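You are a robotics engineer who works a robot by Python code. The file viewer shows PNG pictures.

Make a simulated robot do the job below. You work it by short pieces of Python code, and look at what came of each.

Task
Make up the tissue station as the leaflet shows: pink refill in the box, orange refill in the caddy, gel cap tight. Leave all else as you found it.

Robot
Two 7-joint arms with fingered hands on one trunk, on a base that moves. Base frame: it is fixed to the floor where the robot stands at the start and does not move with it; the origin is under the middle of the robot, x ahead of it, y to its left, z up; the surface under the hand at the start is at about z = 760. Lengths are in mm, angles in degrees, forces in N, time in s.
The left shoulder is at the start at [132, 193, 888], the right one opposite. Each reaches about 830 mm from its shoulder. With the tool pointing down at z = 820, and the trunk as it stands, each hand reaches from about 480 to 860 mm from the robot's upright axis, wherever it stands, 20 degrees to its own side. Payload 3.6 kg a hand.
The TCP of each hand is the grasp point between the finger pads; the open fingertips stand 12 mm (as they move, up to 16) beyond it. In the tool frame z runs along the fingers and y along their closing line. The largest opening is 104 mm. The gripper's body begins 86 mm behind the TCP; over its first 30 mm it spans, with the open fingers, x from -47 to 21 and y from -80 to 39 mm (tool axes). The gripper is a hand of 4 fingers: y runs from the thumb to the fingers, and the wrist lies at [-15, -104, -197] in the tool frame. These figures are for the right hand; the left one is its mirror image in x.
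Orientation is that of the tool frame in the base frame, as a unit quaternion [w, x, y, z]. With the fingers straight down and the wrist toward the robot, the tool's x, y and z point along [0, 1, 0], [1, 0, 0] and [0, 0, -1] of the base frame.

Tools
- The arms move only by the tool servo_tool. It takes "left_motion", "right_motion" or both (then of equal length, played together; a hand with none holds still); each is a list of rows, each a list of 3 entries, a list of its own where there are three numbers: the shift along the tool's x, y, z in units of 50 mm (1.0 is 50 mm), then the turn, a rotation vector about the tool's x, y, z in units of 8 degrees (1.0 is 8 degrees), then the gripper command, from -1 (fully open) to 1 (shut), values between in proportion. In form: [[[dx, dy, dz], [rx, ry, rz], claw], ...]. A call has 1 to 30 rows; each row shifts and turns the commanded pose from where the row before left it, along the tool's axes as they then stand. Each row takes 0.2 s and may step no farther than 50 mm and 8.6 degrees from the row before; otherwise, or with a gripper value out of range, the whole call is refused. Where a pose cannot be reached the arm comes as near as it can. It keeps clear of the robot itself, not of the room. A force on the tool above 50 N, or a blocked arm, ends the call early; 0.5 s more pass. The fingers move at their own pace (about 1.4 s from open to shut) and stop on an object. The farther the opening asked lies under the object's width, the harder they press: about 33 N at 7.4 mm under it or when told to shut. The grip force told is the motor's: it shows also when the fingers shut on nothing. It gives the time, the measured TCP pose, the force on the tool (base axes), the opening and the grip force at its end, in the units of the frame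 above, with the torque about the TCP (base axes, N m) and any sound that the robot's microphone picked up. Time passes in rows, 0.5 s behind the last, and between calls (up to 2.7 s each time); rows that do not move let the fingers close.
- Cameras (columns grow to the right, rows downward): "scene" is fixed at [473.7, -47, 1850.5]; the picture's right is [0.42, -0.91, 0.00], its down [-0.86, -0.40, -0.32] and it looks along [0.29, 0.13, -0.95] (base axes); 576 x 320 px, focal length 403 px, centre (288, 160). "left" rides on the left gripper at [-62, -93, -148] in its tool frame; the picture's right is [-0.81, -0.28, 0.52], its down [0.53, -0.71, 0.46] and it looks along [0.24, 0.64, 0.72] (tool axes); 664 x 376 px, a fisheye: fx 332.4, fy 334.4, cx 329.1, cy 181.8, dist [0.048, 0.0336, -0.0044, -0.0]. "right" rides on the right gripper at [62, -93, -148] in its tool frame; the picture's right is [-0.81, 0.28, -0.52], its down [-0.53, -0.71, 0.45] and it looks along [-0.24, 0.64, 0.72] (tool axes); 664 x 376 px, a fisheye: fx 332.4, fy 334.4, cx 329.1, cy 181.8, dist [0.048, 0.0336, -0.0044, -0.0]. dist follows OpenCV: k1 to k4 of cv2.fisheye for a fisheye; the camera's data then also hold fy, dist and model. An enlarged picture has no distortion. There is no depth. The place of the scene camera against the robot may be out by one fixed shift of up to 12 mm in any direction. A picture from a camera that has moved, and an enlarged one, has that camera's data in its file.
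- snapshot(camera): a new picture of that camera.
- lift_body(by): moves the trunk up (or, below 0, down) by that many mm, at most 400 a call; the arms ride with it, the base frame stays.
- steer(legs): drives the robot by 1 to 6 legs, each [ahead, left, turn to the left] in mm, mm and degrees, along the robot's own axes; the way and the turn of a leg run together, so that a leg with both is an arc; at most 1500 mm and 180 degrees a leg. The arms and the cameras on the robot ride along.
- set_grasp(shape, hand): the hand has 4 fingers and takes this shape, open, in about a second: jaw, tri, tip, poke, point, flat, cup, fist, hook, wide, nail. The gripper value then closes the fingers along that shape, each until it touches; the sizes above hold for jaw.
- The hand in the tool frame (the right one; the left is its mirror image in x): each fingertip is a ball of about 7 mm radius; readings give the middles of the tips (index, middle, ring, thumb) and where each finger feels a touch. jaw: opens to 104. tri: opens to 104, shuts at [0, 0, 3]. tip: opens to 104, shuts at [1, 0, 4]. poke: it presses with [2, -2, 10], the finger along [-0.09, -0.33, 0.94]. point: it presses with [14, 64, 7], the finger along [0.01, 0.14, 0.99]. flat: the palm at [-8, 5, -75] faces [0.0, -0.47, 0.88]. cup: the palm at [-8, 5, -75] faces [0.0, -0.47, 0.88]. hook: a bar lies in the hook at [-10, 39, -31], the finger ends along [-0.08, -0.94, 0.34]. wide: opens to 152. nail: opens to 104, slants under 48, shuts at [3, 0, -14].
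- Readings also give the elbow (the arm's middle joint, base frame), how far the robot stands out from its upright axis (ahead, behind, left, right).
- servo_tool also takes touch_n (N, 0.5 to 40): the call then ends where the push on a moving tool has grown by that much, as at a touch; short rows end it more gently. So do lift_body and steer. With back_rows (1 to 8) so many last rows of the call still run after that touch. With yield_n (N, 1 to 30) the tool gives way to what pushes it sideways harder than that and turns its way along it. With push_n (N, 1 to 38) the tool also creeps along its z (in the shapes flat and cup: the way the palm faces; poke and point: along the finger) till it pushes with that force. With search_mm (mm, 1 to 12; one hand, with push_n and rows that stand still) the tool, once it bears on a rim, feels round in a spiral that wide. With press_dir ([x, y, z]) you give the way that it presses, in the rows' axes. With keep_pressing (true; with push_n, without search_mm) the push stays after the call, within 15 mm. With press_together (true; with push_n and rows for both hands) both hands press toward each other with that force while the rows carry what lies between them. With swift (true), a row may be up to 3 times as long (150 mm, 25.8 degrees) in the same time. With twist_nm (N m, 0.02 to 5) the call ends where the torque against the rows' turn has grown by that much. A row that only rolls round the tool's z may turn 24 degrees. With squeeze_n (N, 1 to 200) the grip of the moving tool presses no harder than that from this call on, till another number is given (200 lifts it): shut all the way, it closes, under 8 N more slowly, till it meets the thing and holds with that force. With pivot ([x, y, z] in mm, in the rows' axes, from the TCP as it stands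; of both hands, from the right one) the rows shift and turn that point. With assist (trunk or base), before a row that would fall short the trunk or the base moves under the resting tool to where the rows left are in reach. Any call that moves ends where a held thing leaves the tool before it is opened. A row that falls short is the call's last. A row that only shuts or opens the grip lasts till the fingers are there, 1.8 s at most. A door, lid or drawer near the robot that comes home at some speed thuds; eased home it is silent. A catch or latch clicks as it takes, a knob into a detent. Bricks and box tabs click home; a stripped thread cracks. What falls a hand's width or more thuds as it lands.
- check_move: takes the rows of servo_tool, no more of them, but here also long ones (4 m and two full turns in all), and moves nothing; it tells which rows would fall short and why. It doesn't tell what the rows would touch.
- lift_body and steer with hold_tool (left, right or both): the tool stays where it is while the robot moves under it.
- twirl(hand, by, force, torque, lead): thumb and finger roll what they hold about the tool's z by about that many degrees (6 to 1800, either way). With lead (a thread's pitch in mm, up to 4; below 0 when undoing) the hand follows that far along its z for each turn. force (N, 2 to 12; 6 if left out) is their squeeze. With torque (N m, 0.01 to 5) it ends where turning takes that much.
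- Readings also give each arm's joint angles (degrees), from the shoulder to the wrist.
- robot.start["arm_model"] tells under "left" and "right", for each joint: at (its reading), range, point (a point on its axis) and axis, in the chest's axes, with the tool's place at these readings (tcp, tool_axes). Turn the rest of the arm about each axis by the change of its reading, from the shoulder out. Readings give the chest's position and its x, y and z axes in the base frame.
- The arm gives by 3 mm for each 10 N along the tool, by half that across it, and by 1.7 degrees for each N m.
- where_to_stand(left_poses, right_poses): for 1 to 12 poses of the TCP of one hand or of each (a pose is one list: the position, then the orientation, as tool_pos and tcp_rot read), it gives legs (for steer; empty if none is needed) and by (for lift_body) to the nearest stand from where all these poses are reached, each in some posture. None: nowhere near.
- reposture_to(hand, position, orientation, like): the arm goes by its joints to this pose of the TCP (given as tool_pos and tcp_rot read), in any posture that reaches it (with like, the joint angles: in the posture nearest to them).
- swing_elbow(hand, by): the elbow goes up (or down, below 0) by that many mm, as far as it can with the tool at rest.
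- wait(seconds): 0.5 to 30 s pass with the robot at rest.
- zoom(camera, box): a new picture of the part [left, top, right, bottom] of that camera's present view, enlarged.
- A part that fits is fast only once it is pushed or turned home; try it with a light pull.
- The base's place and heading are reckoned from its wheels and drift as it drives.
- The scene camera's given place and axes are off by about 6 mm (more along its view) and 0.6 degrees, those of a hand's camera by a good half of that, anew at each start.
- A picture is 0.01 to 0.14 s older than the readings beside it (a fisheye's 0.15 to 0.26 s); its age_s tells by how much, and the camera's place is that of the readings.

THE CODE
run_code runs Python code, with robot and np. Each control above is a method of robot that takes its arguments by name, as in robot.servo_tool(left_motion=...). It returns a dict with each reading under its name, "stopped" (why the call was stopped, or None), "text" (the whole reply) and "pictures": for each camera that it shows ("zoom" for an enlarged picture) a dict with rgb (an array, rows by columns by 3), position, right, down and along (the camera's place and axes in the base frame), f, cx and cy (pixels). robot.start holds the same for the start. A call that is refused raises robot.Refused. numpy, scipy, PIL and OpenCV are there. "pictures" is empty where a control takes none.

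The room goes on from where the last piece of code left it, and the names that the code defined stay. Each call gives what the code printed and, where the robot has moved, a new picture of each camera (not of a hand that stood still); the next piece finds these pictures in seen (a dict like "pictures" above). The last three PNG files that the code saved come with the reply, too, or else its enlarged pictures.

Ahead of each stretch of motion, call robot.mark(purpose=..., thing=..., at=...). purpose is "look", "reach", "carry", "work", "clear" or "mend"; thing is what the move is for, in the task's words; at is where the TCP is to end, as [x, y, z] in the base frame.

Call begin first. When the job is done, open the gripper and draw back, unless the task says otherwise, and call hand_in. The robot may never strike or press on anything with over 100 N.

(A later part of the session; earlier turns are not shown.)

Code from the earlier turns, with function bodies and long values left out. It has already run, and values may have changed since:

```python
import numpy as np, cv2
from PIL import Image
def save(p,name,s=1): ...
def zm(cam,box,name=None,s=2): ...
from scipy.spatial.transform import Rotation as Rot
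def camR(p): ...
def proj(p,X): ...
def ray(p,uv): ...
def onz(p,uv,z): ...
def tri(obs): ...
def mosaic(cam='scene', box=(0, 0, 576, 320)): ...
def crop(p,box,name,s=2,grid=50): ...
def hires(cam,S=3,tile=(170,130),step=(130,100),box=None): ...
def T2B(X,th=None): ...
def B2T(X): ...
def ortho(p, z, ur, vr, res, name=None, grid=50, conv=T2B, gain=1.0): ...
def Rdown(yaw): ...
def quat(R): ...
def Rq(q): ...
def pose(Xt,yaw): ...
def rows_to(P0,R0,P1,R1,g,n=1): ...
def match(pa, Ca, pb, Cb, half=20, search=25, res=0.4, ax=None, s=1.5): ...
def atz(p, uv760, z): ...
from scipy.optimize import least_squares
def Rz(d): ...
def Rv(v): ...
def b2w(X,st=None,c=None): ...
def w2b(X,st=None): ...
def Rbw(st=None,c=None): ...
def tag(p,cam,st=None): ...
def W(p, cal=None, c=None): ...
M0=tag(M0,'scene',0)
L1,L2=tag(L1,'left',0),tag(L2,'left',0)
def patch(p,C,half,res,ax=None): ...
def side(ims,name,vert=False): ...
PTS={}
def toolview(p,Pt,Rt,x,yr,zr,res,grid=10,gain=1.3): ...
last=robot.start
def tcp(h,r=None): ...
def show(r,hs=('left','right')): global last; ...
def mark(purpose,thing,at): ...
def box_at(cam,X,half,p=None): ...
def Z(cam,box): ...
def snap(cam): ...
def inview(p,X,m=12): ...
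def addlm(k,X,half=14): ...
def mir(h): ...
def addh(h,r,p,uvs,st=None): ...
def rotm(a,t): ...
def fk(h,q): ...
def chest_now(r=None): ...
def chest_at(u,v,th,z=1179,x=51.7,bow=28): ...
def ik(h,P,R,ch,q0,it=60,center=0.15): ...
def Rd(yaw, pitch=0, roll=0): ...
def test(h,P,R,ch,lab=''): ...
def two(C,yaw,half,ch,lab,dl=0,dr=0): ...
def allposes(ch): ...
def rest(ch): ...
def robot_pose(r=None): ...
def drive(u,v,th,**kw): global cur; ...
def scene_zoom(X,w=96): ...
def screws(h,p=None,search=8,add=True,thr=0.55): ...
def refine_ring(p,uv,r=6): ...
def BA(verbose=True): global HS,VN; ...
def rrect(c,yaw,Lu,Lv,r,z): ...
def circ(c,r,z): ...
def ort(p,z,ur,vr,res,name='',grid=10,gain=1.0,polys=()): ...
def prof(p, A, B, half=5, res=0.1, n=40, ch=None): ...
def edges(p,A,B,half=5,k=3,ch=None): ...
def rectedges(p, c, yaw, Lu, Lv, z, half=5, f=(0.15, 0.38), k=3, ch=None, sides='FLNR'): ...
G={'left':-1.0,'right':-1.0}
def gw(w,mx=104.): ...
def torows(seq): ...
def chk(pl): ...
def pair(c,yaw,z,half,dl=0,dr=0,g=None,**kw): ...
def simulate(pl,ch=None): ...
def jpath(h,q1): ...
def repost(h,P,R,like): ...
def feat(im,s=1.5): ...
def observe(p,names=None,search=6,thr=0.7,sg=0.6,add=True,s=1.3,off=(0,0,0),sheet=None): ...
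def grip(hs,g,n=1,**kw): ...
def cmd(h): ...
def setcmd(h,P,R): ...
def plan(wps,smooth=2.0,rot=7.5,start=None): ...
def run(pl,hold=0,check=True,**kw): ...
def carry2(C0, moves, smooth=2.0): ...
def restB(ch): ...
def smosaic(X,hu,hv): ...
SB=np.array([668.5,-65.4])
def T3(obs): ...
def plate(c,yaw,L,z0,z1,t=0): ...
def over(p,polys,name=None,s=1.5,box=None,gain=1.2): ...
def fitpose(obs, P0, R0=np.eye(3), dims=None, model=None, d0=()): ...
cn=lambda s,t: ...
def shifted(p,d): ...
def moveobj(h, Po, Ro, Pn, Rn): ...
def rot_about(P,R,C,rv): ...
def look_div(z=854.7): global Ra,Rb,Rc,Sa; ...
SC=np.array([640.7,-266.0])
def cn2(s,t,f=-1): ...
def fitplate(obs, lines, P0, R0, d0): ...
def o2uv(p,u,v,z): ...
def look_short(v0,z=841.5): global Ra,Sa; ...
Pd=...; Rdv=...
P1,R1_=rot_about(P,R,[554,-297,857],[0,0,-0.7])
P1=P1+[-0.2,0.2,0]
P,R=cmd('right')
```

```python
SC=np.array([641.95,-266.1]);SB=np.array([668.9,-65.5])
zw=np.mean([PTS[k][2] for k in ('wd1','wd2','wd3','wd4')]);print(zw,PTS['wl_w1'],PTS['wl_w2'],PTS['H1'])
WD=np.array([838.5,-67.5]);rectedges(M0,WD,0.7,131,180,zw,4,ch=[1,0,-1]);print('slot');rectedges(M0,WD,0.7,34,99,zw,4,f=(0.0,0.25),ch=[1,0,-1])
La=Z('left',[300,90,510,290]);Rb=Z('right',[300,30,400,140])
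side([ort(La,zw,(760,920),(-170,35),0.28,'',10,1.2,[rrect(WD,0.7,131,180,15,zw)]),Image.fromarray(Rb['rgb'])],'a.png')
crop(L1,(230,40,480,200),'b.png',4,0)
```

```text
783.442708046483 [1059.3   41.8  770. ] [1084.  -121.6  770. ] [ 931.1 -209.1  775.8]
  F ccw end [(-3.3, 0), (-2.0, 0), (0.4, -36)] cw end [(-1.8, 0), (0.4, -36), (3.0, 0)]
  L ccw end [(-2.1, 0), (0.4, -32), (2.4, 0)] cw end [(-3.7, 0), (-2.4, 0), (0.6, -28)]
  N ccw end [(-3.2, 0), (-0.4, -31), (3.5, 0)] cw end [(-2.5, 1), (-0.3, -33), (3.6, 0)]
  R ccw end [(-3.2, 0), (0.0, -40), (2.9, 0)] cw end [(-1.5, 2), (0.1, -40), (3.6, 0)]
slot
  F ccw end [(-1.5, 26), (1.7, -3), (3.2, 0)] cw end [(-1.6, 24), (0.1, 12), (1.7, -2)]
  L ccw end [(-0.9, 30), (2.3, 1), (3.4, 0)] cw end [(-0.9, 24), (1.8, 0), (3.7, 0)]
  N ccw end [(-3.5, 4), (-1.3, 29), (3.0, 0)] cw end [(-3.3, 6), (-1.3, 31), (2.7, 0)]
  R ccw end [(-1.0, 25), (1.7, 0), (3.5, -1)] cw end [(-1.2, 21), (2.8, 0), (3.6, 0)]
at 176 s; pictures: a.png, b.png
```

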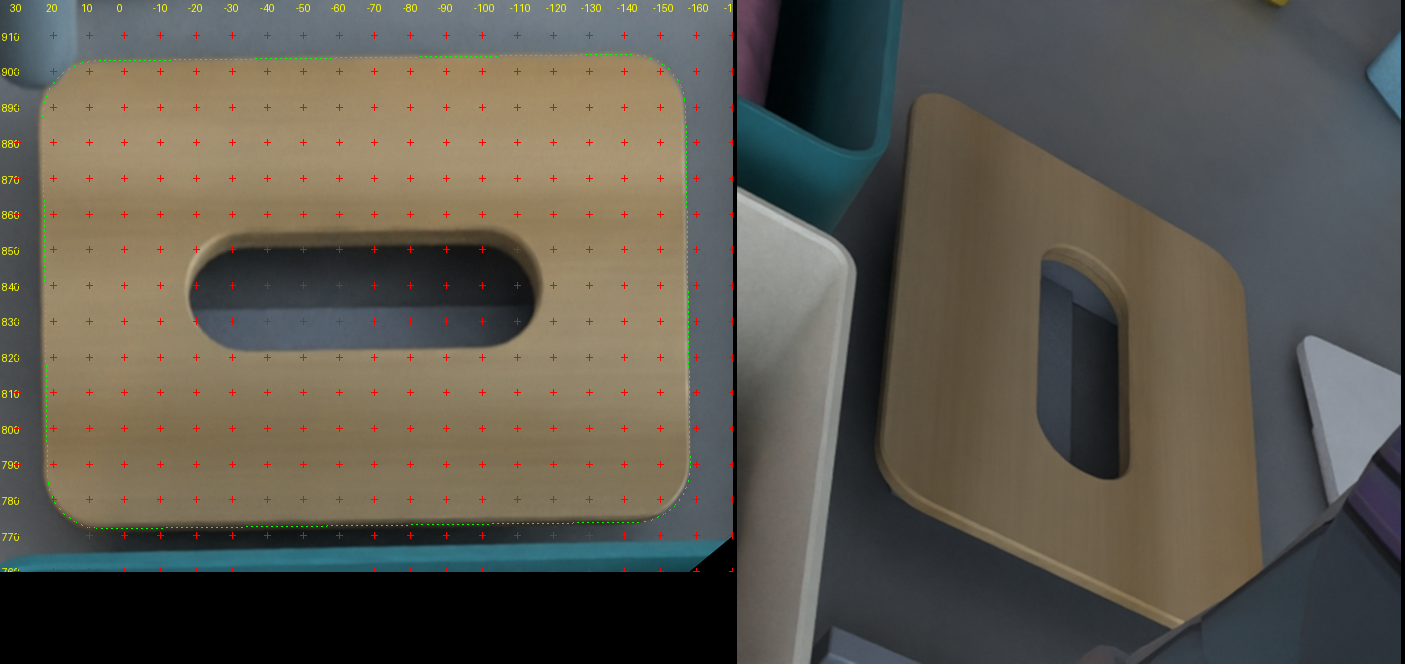

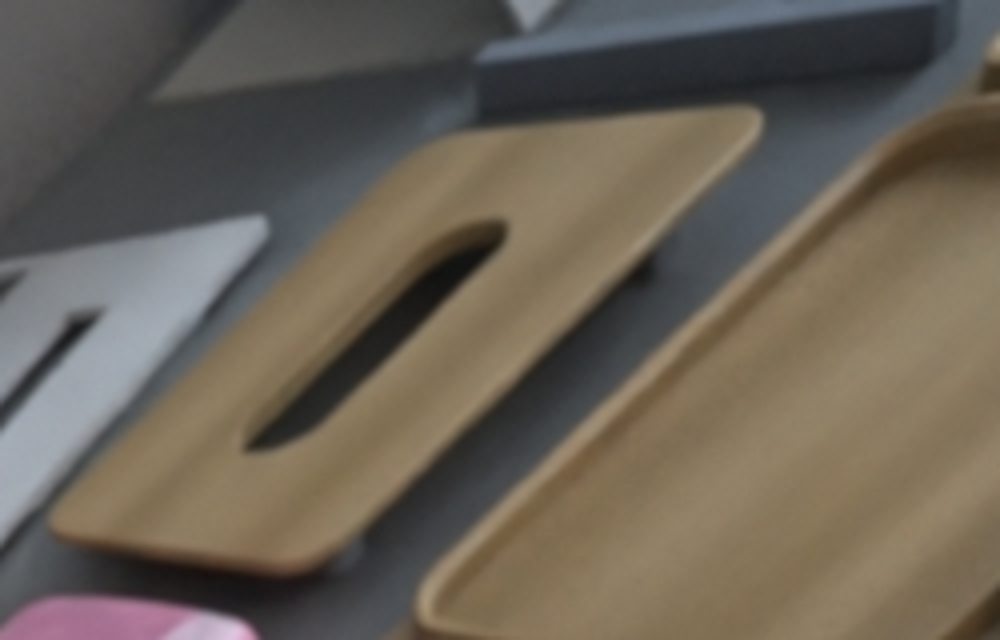

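```python
WD=np.array([838.9,-67.3]);Gp=np.array([WD[0],WD[1],0])+Rz(0.7)@[40.6,0,0]
mark('reach','wooden lid',Gp+[0,0,782])
r=robot.set_grasp(shape='tri',hand='left');show(r,['left']);G['left']=-1
pl=plan([dict(left=(Gp+[-15,5,860],Rd(0.7),gw(68)),v=36),dict(left=(Gp+[0,0,805],Rd(0.7),gw(66)),v=22)]);simulate(pl)
r=run(pl,hold=2);print(r['left_fingertips'])
La=Z('left',[200,100,560,376]);screws('left')
ort(La,zw,(790,930),(-170,10),0.2,'a.png',10,1.2,[rrect(WD,0.7,131,180.5,15,zw),rrect(WD,0.7,32,97,16,zw)])
```

```text
l P[735.6   4.3 936.1] yaw -15.2 tilt 0.2 F[-0.  -0.2 -0.1] M[0.02, -0.01, -0.01] w 95.7 g 0.1 elb[ 411.3  222.  1145. ] q[105  66 -82 110  64 -56  34]
t 177.0 
left least margin 35 lowest elbow 1064 end [ 94.  29. -80.  63.  46. -51.  46.]
10 rows: every row is in reach
l P[880.5 -66.6 804.6] yaw 0.7 tilt 0.0 F[-0.4  0.3 -0.4] M[0.03, -0.03, 0.0] w 64.8 g 0.1 elb[ 528.3   79.2 1071.4] q[ 96  30 -85  63  49 -49  48]
t 179.7 left_mean force: [0.55, 0.45, -0.49] | right_mean force: [-0.2, 0.31, 0.37] | left joints allow a turn about the tool's z of: [50.0, -60.0]
  off l [ 1.   0.2 -0.4] [0.0, 0.0, -0.04]
[[-8.6, 39.8, 3.6], [8.7, 39.0, 3.9], [25.3, -7.2, -55.0], [-0.4, -39.5, 3.1]]
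screws left [-0.2  0.8]0.82 [-0.6  0.5]0.70 [-0.2  0.6]0.58 [-0.1 -0.4]0.29
at 180 s; pictures: scene, left, a.png
```

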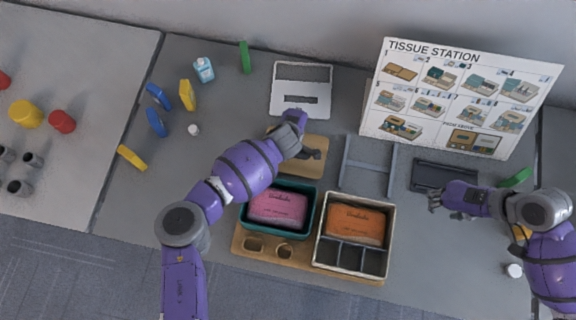

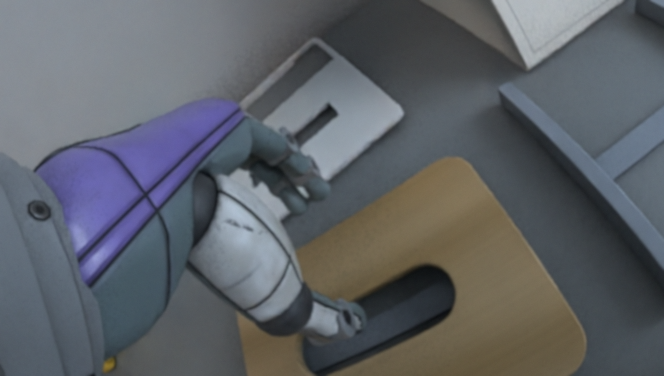

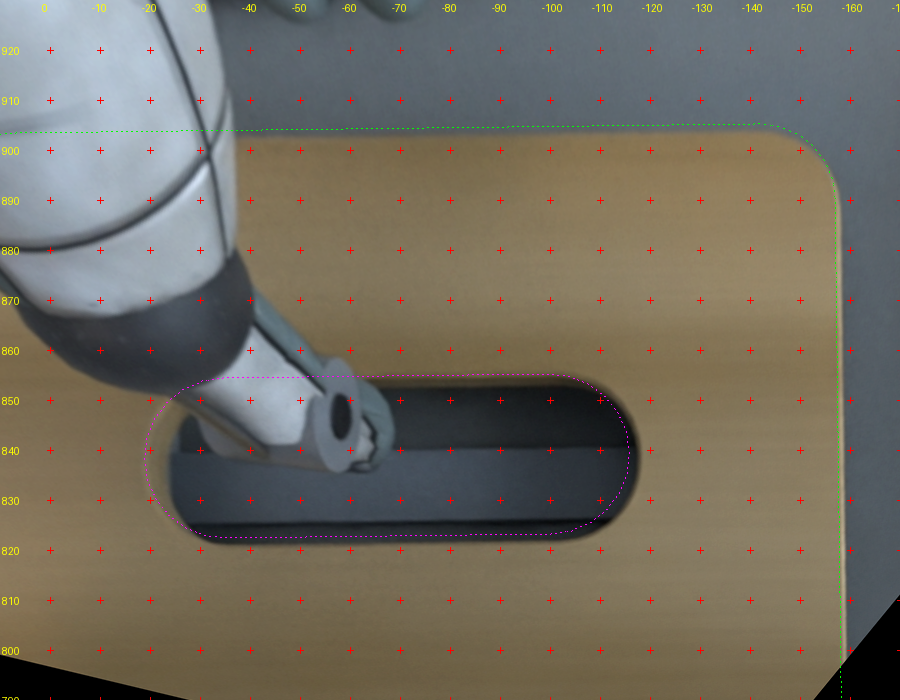

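```python
r=run(plan([dict(left=(Gp+[-1.2,-0.5,782],Rd(0.7),gw(64)),v=6)],0.5),touch_n=4,check=False)
r=grip('left',1.0,squeeze_n=15)
```

```text
l P[879.6 -66.7 782.8] yaw 0.7 tilt 0.0 F[ 0.8 -0.5  0.5] M[0.0, 0.01, -0.04] w 64.2 g 0.2 elb[ 529.    69.9 1062. ] q[ 94  28 -84  60  48 -46  47]
t 181.2 left joints allow a turn about the tool's z of: [20.0, -60.0]
  off l [1.3 0.6 0.8] [0.0, 0.0, -0.04]
l P[879.5 -66.7 782.7] yaw 0.7 tilt 0.0 F[-0.7 -0.6  1.9] M[-0.01, 0.04, 0.03] w 43.5 g 14.7 elb[ 529.    69.9 1062. ] q[ 94  28 -84  60  48 -46  47]
t 182.5 left_mean force: [-0.14, 0.02, 0.08] | left_touch: [[-8.7, 24.6, 2.0], [8.9, 23.5, 2.0], -, [-0.2, -25.6, 3.2]] | right_mean force: [0.17, 0.18, 0.15] | left joints allow a turn about the tool's z of: [20.0, -60.0]
  tips [[-8.6, 28.3, 3.9], [9.5, 28.1, 3.5], [25.6, -7.4, -57.3], [0.1, -29.4, 3.4]]
at 183 s; pictures: scene, left
```

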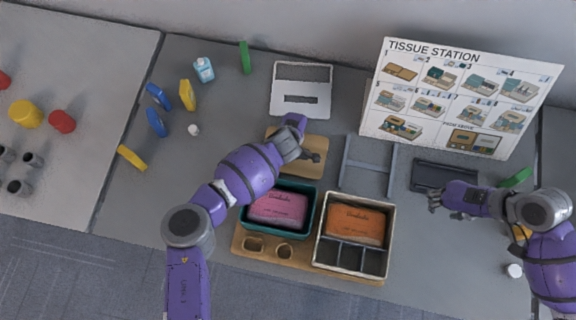

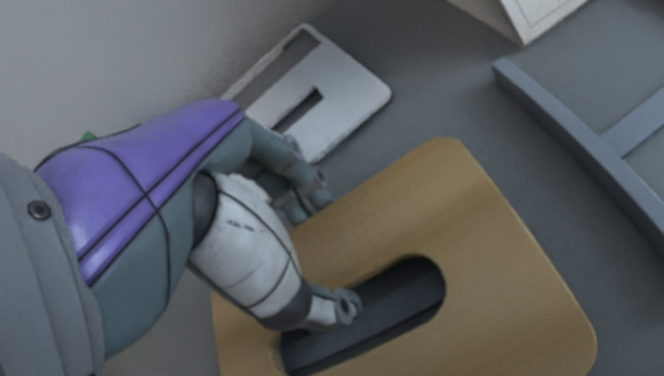

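```python
P,R=cmd('left');P1,R1_=moveobj('left',[WD[0],WD[1],783.4],Rz(0.7),[SB[0],SB[1],866+18],Rz(1.15))
mark('carry','wooden lid',P1)
pl=plan([dict(left=(P+[0,0,20],None,1),v=7),dict(left=(P+[-5,0,118],None,1),v=26),dict(left=(P1+[8,0,16],R1_,1),v=28),dict(left=(P1,R1_,1),v=10)]);simulate(pl)
r=run(pl,hold=3)
La=Z('left',[200,100,620,376]);Sa=smosaic([669,-65,884],80,105);Rb=Z('right',[190,0,350,90])
zl=884.;polys=[rrect(SB,1.15,131,180.5,15,zl),rrect(SB,1.15,32,97,16,zl)]
side([ort(p,zl,(585,755),(-170,40),0.28,'',10,1.2,polys) for p in (Sa,La)],'a.png');save(Rb,'b.png',1.3)
```

```text
left least margin 25 lowest elbow 1061 end [ 92.  55. -77. 119.  39. -74.  68.]
17 rows: every row is in reach
STOPPED stopped in row 14 (left hand): the held thing left the tool; the commanded pose is now the measured one
l P[762.9 -63.3 902.4] yaw 1.6 tilt 1.1 F[2.9 0.1 1. ] M[-0.02, -0.04, 0.11] w 5.6 g 15.4 elb[ 469.4  176.  1117.2] q[102  51 -84 108  44 -69  66]
t 185.8 left_touch: [[-8.7, 21.2, -64.3], [10.6, 29.1, -55.0], [25.1, 28.7, -55.2], -] | left joints allow a turn about the tool's z of: [150.0, -140.0] | stopped in row 14 (left hand): the held thing left the tool; the commanded pose is now the measured one
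  off l [54.6  1.9 19.8] [-0.26, -1.12, 0.41]
at 186 s; pictures: scene, left, a.png, b.png
```

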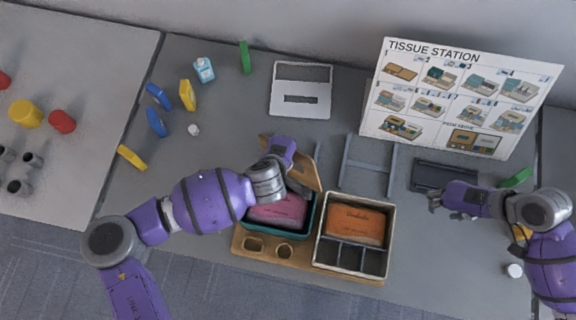

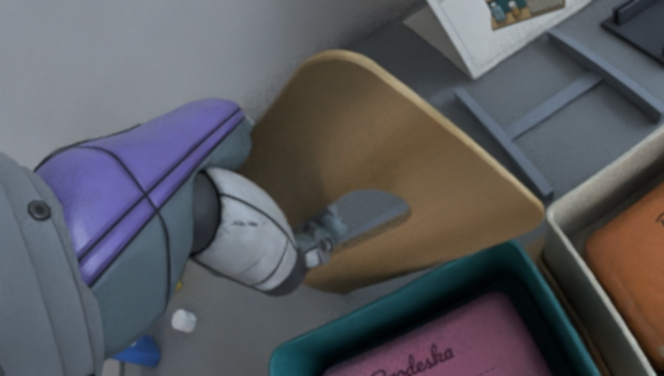

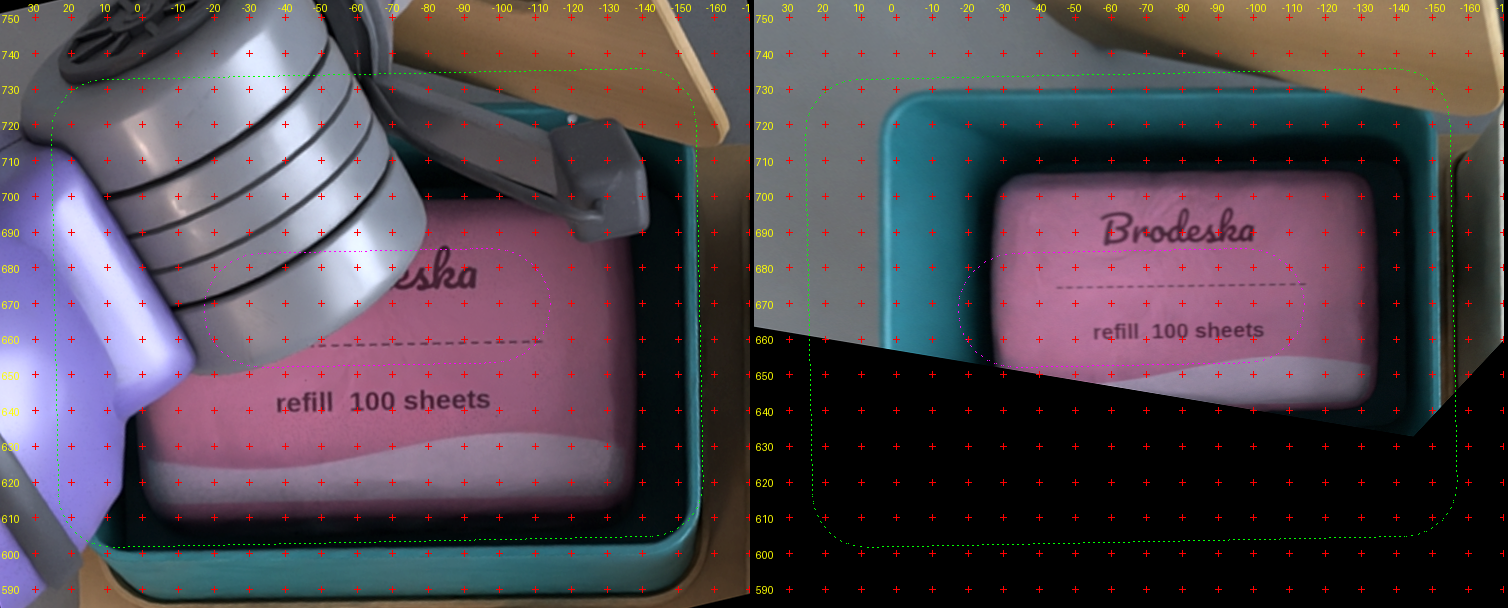

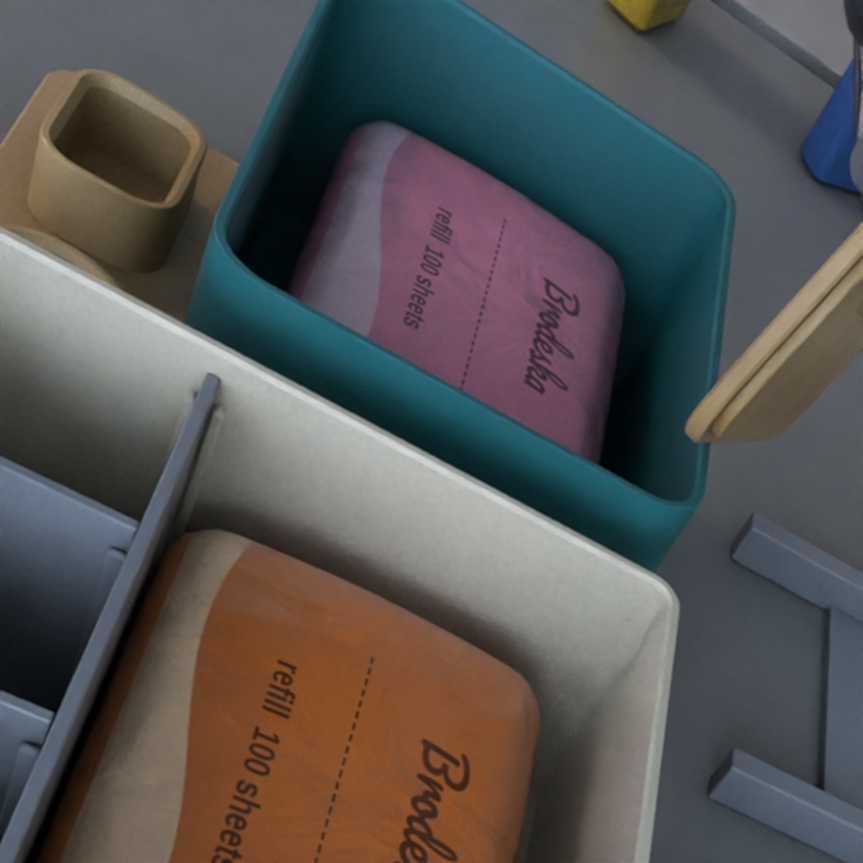

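```python
print(last['left_fingertips'])
r=robot.wait(seconds=0.5);show(r,['left']);print(r['left_fingertips'])
Rb=Z('right',[270,0,450,130]);Sa=smosaic([760,-65,884],70,110);La=Z('left',[220,30,570,320])
crop(Rb,(0,0,664,664),'a.png',1.6,50);crop(Sa,(0,0,Sa['rgb'].shape[1],Sa['rgb'].shape[0]),'b.png',2,20);crop(La,(0,0,664,664),'c.png',1.8,20)
```

```text
[[-8.9, 7.1, 2.9], [8.9, 8.5, 2.9], [25.1, -5.0, -66.0], [0.2, 3.0, -1.7]]
l P[762.5 -63.  902.6] yaw 1.6 tilt 1.2 F[3.3 0.  0.5] M[-0.07, -0.09, 0.1] w 4.8 g 15.2 elb[ 471.2  176.1 1118.2] q[102  51 -84 108  44 -69  66]
t 186.3 left_mean force: [2.61, 0.63, 1.21] | left_touch: [[-8.4, 20.8, -65.4], [10.9, 29.5, -54.9], [26.1, 28.3, -54.7], -] | right_mean force: [0.03, 0.42, 0.65]
[[-9.0, 5.7, 2.9], [8.9, 8.5, 2.9], [25.1, -5.0, -66.0], [0.2, 3.0, -1.7]]
at 186 s; pictures: scene, a.png, b.png, c.png
```

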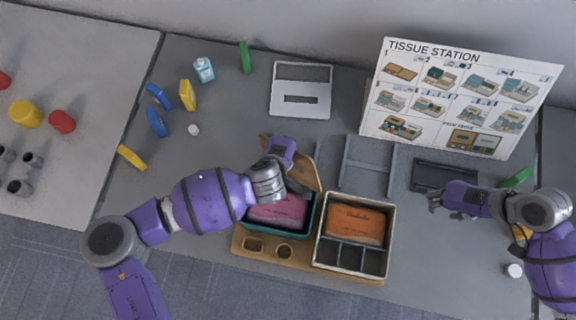

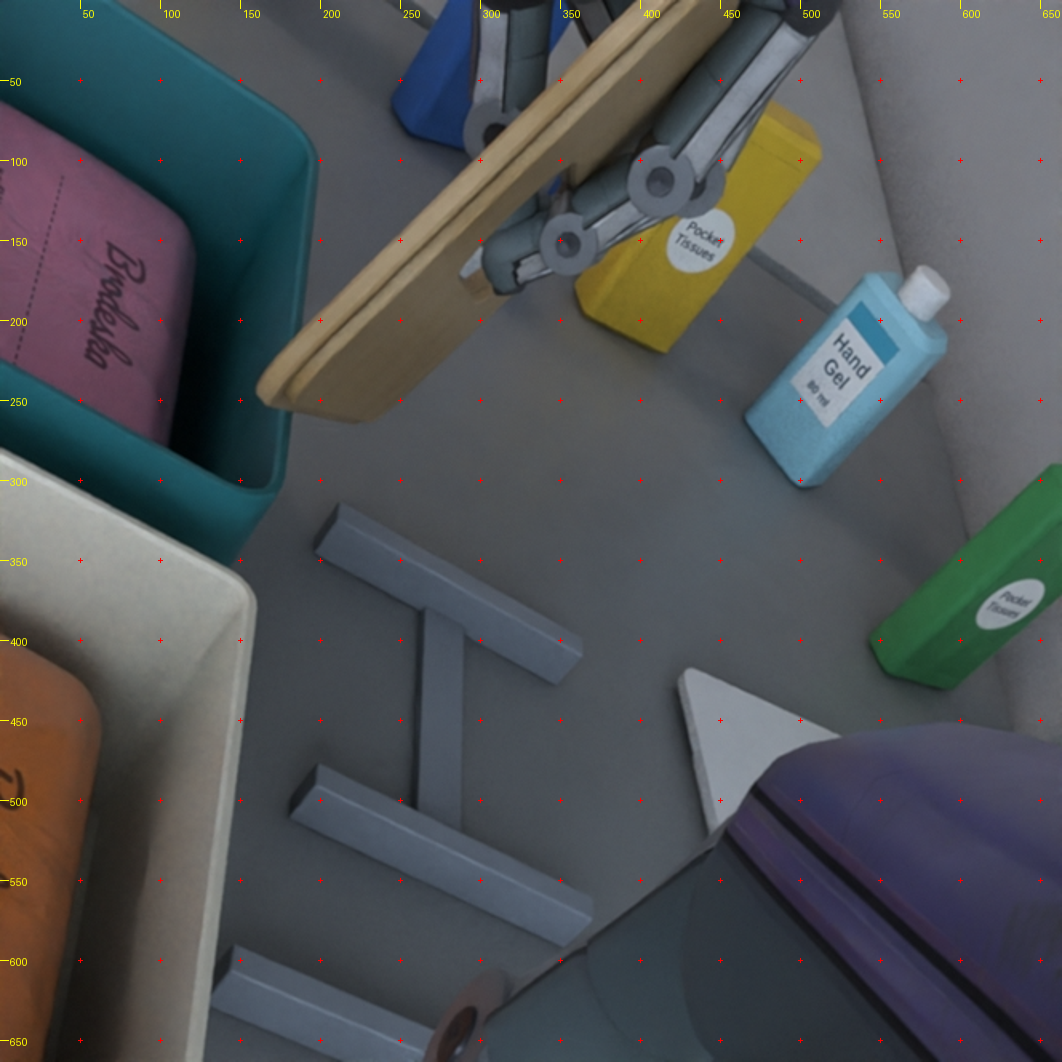

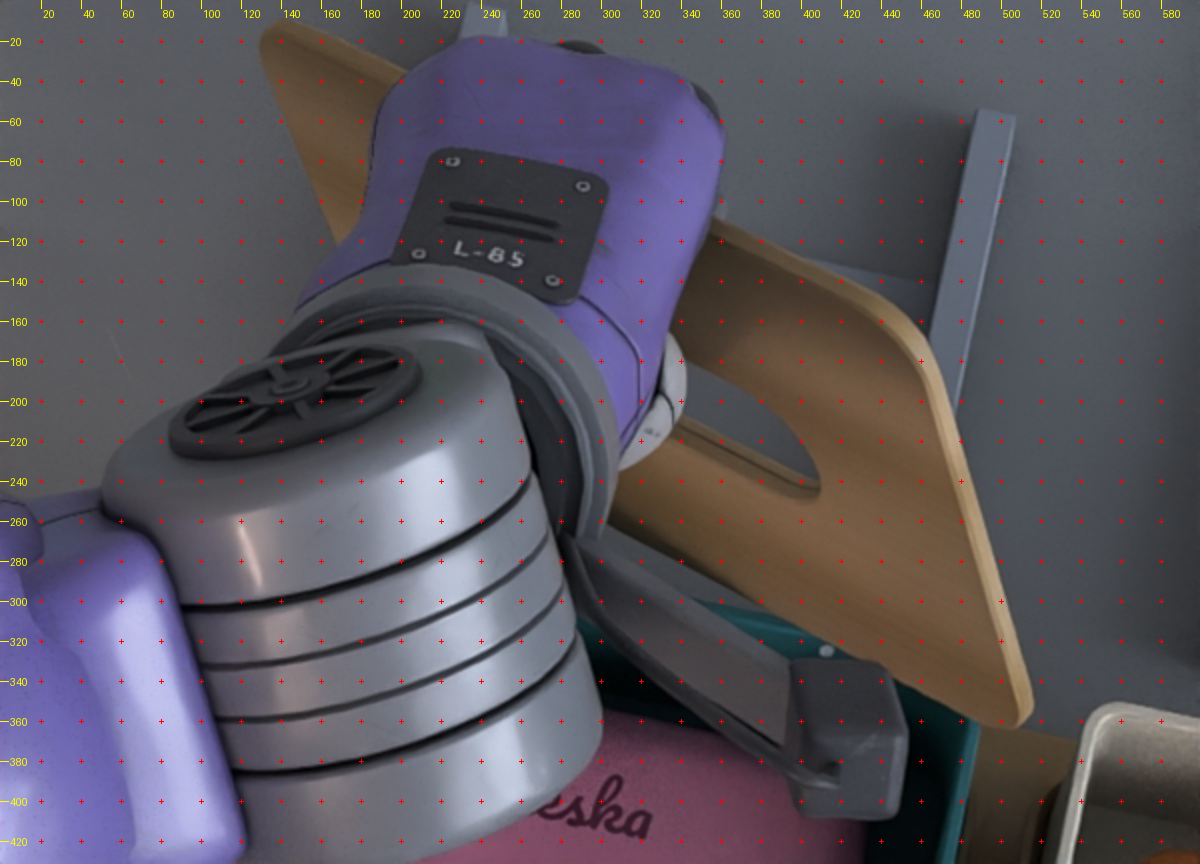

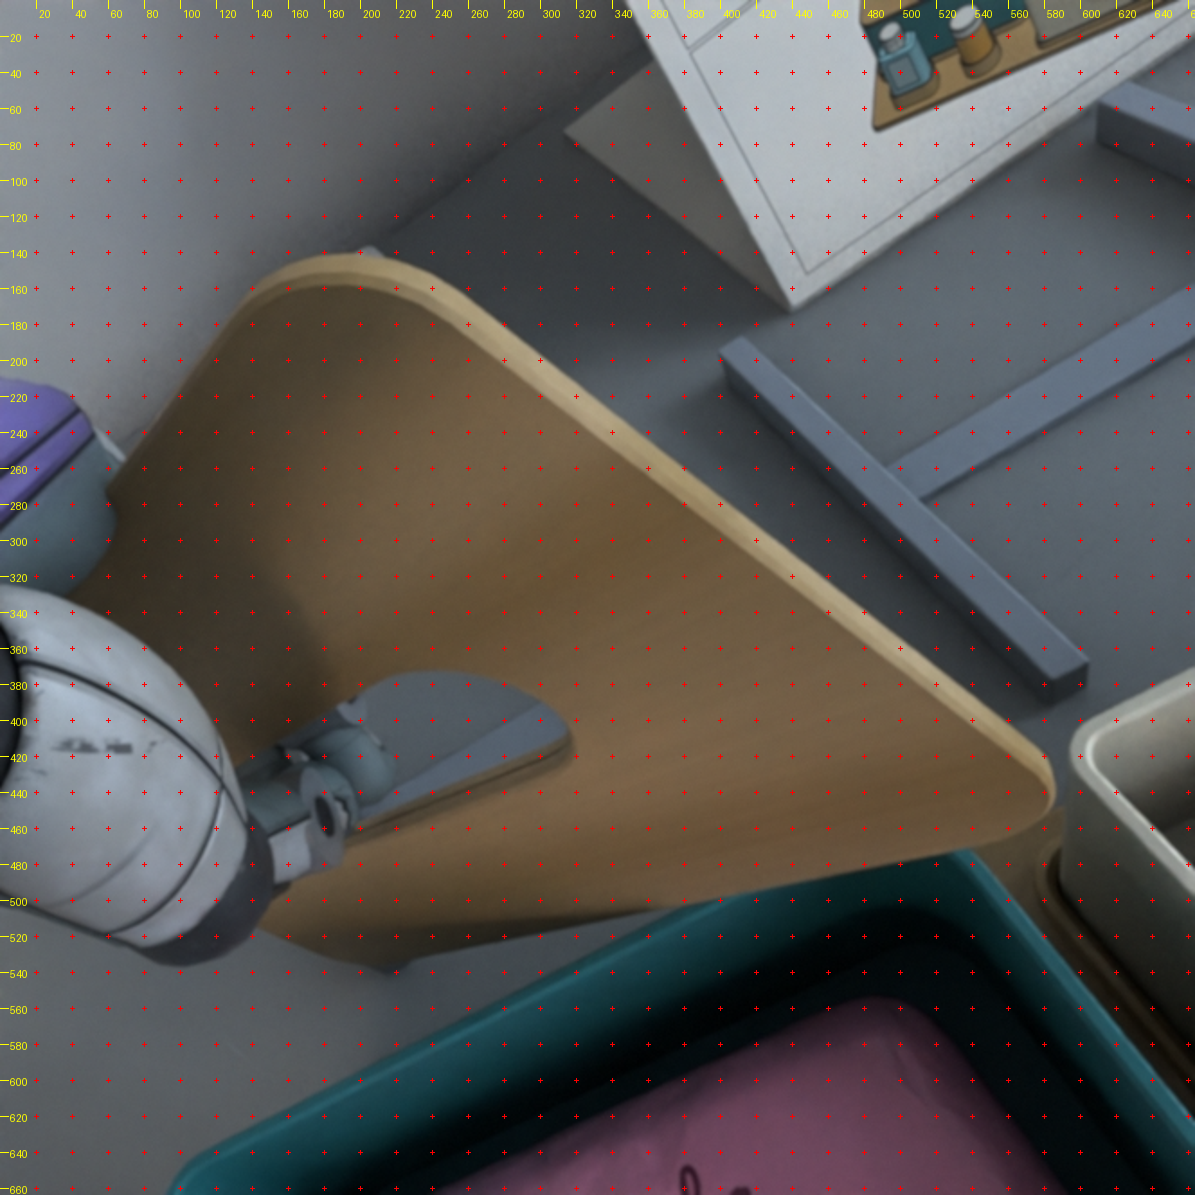

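```python
def fitlines(lines,P0,R0,pts=()):
    def f(x):
        R=Rv(x[3:6])@R0;out=[]
        for p,uv,a,b in lines:
            q=W(p);a,b=np.array(a,float),np.array(b,float);n=np.cross(R@(b-a),ray(q,uv));out.append((x[:3]+R@a-q['position'])@n/np.linalg.norm(n))
        for p,uv,m in pts:
            q=W(p);out+=list(np.cross(x[:3]+R@np.array(m,float)-q['position'],ray(q,uv)))
        return np.array(out)
    r=least_squares(f,np.concatenate([P0,np.zeros(3)]),loss='soft_l1',f_scale=1.0);R=Rv(r.x[3:6])@R0
    print('pos',r.x[:3],'zyx',Rot.from_matrix(R).as_euler('ZYX',degrees=True).round(2).tolist(),'res',r.fun);return r.x[:3],R
a_,b_=65.5,90.2
eF=([a_,-b_,0],[a_,b_,0]);eN=([-a_,-b_,0],[-a_,b_,0]);eR=([-a_,-b_,0],[a_,-b_,0]);eL=([-a_,b_,0],[a_,b_,0])
Pw,Rw=fitlines([(La,(260,181),*eR),(La,(550,409),*eR),(La,(540,468),*eN),(La,(400,502),*eN),(La,(95,222),*eF),(La,(122,183),*eF),
 (Sa,(467,215),*eR),(Sa,(505,335),*eR),(Sa,(360,114),*eF),(Sa,(420,143),*eF),(Sa,(310,266),*eN),(Sa,(385,308),*eN),(Sa,(137,50),*eL),(Sa,(164,114),*eL)],[760,-65,905],Rv([0,-65,0]))
def lidpolys(P,R): return [rrect([0,0],0,131,180.4,15,0)@R.T+P,rrect([0,0],0,32,97,16,0)@R.T+P,rrect([0,0],0,131,180.4,15,-5)@R.T+P,rrect([0,0],0,123,172,12,-9)@R.T+P]
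for c in ([a_,b_,0],[a_,-b_,0],[-a_,b_,0],[-a_,-b_,0]): print(c,Pw+Rw@c)
P,R=tcp('left');print('tips in lid frame',[(Rw.T@(P+R@np.array(t)-Pw)).round(1) for t in last['left_fingertips']],'lid centre in tool',R.T@(Pw-P))
side([over(La,lidpolys(Pw,Rw),None,1.1),over(Rb,lidpolys(Pw,Rw),None,1.1)],'a.png');over(Sa,lidpolys(Pw,Rw),'b.png',1.5)
```

```text
pos [762.9 -69.4 907.2] zyx [43.65, -62.09, -68.77] res [ 0.5 -0.2  0.7 -0.7 -0.1 -0.  -0.8  0.3  0.3 -0.1  0.5 -0.6 -0.2  0.2]
[65.5, 90.2, 0] [816.3  26.7 925.7]
[65.5, -90.2, 0] [ 753.8 -123.2 1004.4]
[-65.5, 90.2, 0] [771.9 -15.6 809.9]
[-65.5, -90.2, 0] [ 709.5 -165.5  888.7]
tips in lid frame [array([-5.4,  3.1, -7.3]), array([ 1.2, 18.8, -1.1]), array([61.8, -3.1, 31.2]), array([0.5, 7.7, 0.3])] lid centre in tool [-6.4  0.3 -4.6]
at 186 s; pictures: a.png, b.png
```

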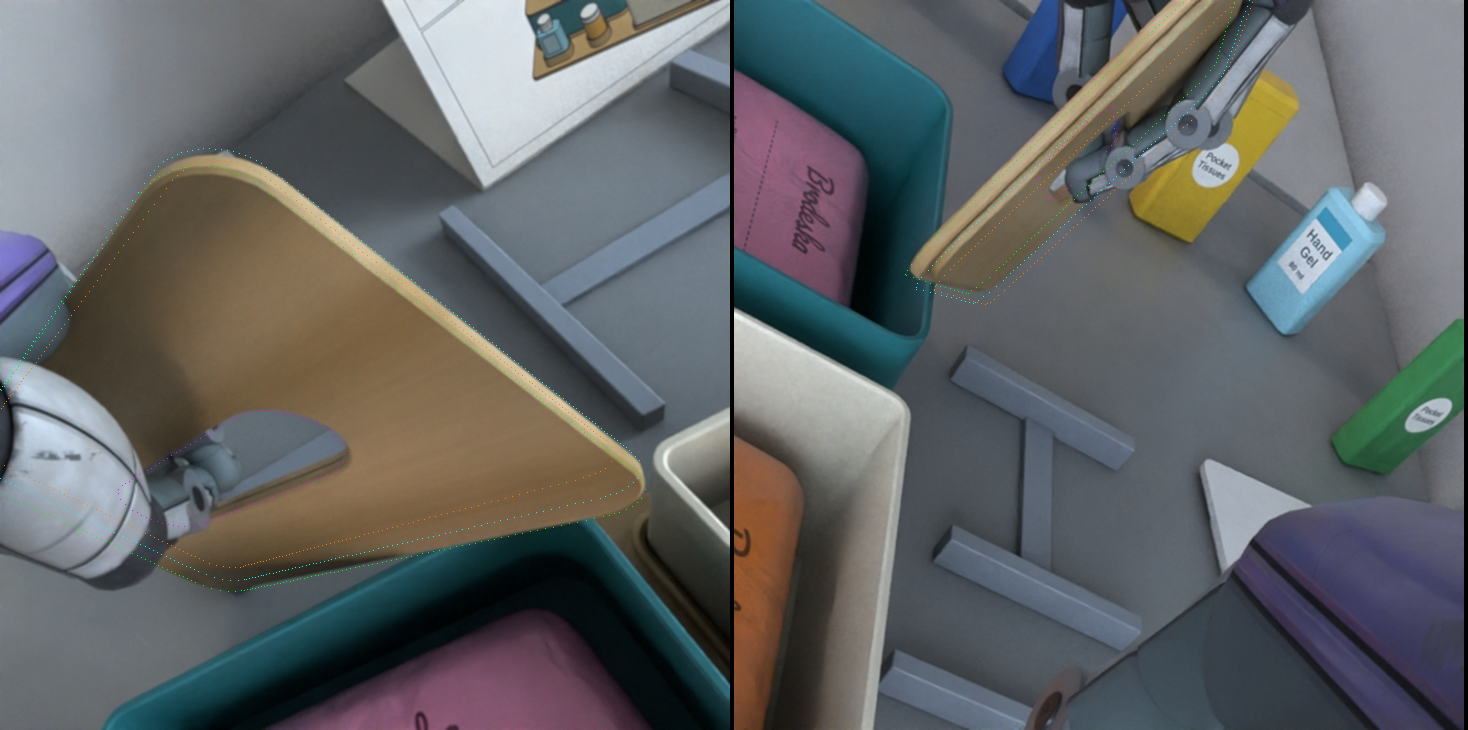

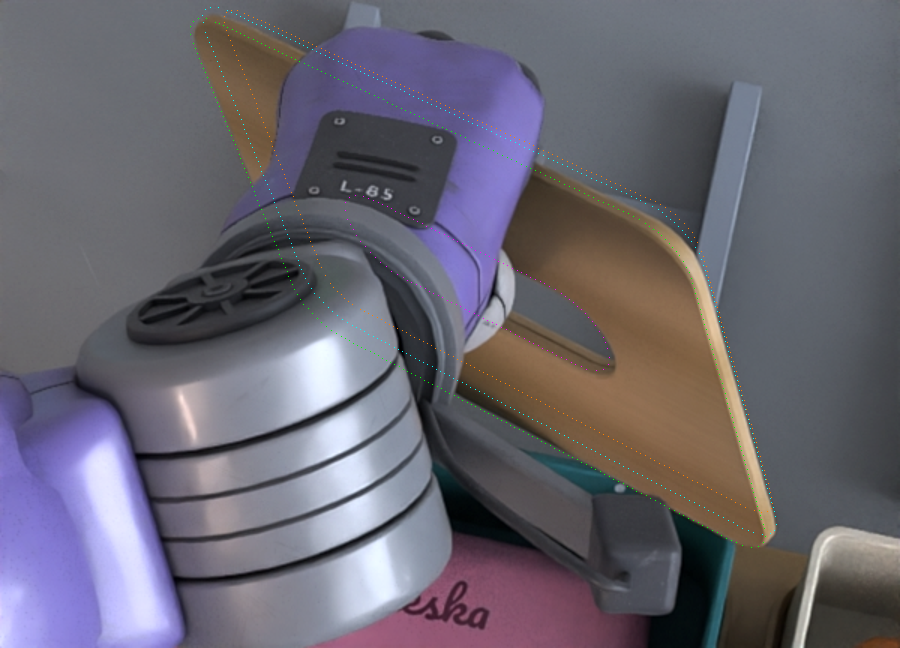

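```python
P,R=cmd('left')
mark('mend','wooden lid',[825,-65,915])
r=run(plan([dict(left=(P+[20,0,12],Rd(3),1),v=7),dict(left=([825,-65,915],Rd(8),1),v=12)],1.0),hold=4);print(r['left_fingertips'])
def look_lid():
    global Rb,Sa,La
    P,R=tcp('left');Rb=Z('right',[270,0,450,130]);Sa=smosaic(P*[1,1,0]+[0,0,P[2]-15],70,110);La=Z('left',[220,30,570,320])
    crop(Rb,(0,0,664,664),'a.png',1.4,50);crop(Sa,(0,0,Sa['rgb'].shape[1],Sa['rgb'].shape[0]),'b.png',2,20);crop(La,(0,0,664,664),'c.png',1.6,20)
look_lid()
```

```text
8 rows: every row is in reach
l P[824.6 -65.5 914.2] yaw 7.7 tilt 0.3 F[ 0.3 -0.6 -0.2] M[-0.03, 0.02, 0.02] w 2.3 g 15.2 elb[ 508.8  136.7 1119.5] q[105  41 -83  91  48 -70  63]
t 188.8 left_mean force: [0.1, 0.21, -1.08] | left_touch: [-, [12.5, 27.9, -53.1], [24.3, 22.7, -36.4], [-3.9, -4.3, -21.4]] | right_mean force: [-0.02, -0.17, 0.4] | left joints allow a turn about the tool's z of: [100.0, -100.0]
  off l [-0.4 -0.5 -0.8] [0.09, 0.24, -0.3]
[[-8.3, 6.8, 3.2], [8.5, 4.2, 2.9], [25.1, -5.0, -66.0], [-0.2, 1.7, -1.1]]
at 189 s; pictures: scene, left, a.png, b.png, c.png
```

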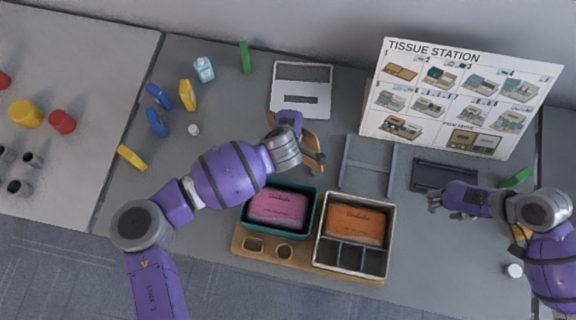

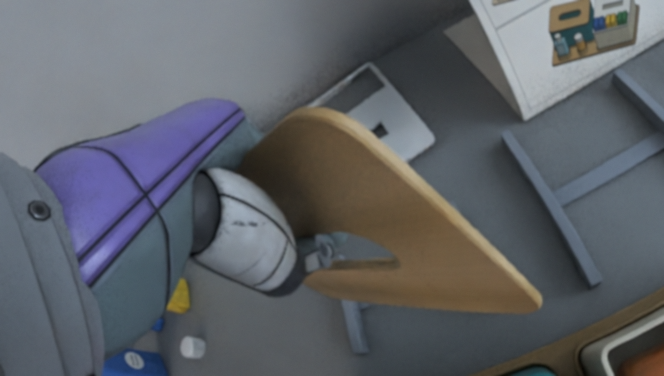

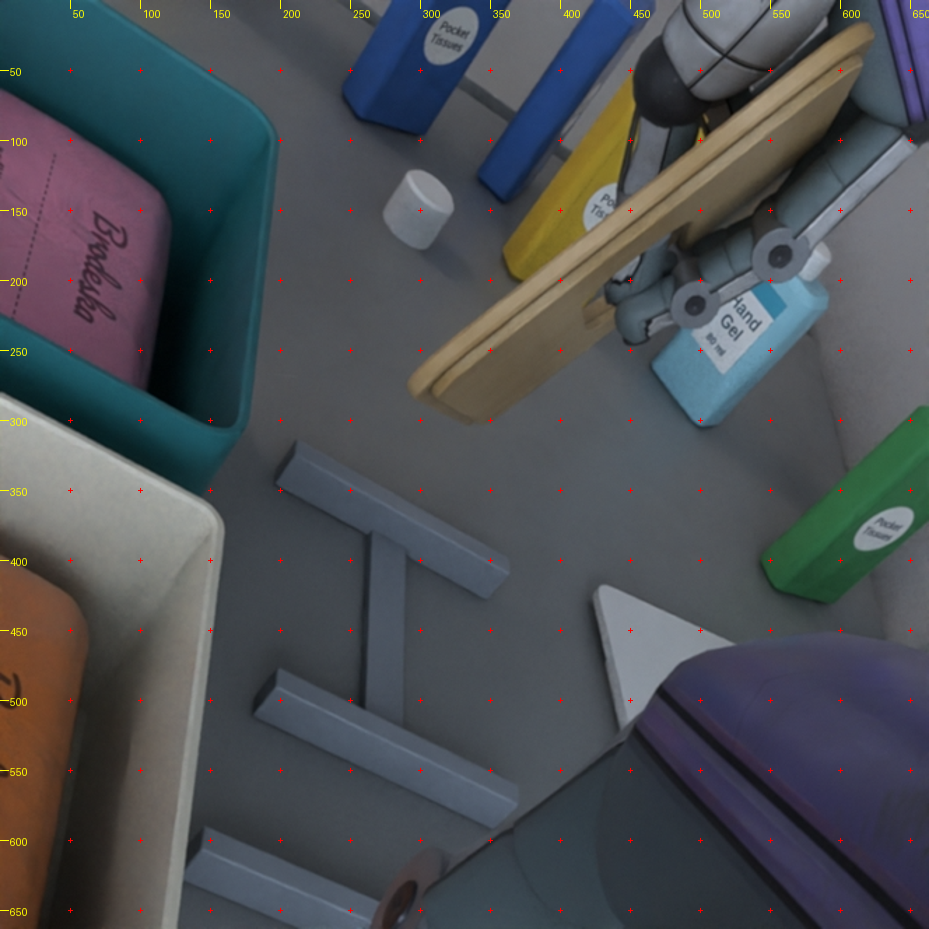

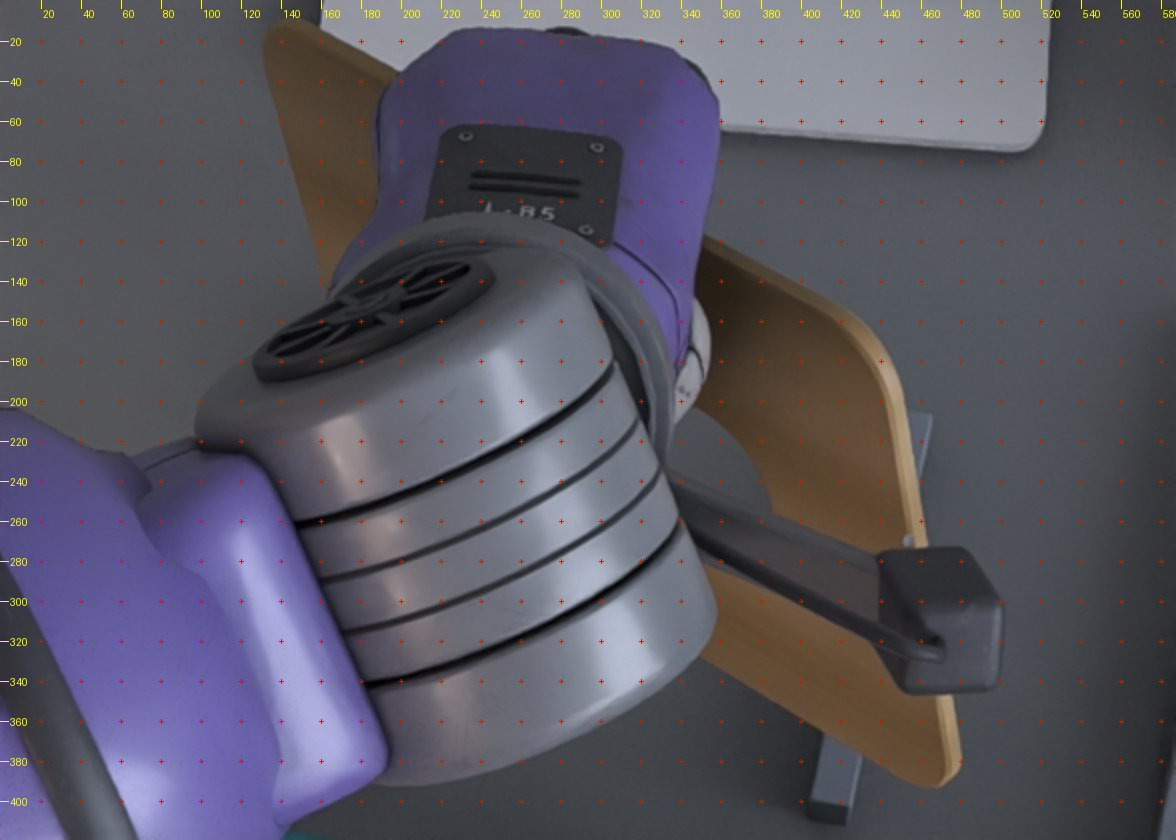

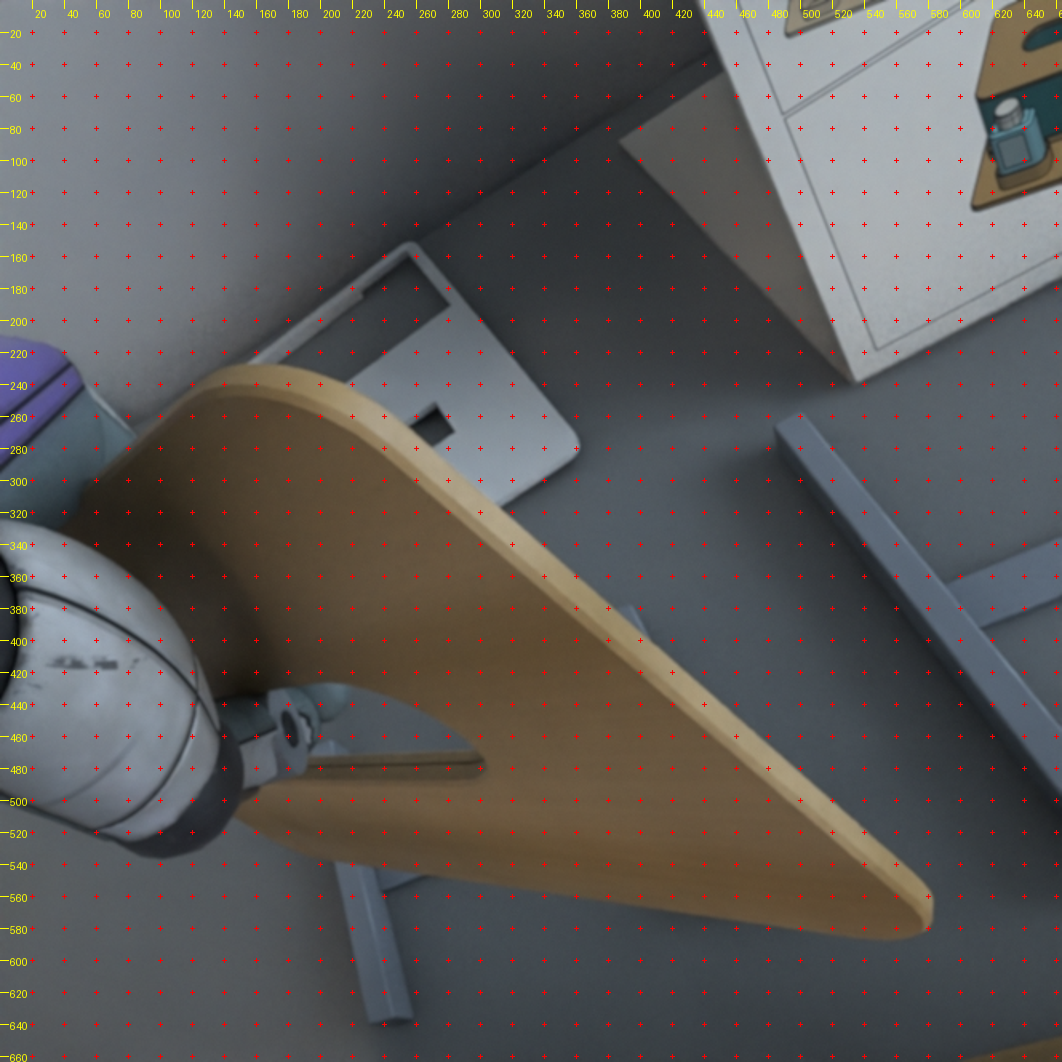

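```python
show(last); print(last['left_fingertips']); look_lid()
```

```text
l P[824.6 -65.5 914.2] yaw 7.7 tilt 0.3 F[ 0.3 -0.6 -0.2] M[-0.03, 0.02, 0.02] w 2.3 g 15.2 elb[ 508.8  136.7 1119.5] q[105  41 -83  91  48 -70  63]
r P[ 719.2 -440.7  940.9] yaw 75.0 tilt 0.0 F[0.3 0.4 0.1] M[-0.04, -0.03, 0.0] w 28.2 g 0.1 elb[ 452.6 -663.3 1072.2] q[ 84  51 -47  91  95 -79 -44]
t 188.8 left_mean force: [0.1, 0.21, -1.08] | left_touch: [-, [12.5, 27.9, -53.1], [24.3, 22.7, -36.4], [-3.9, -4.3, -21.4]] | right_mean force: [-0.02, -0.17, 0.4] | left joints allow a turn about the tool's z of: [100.0, -100.0]
[[-8.3, 6.8, 3.2], [8.5, 4.2, 2.9], [25.1, -5.0, -66.0], [-0.2, 1.7, -1.1]]
at 189 s; pictures: a.png, b.png, c.png
```

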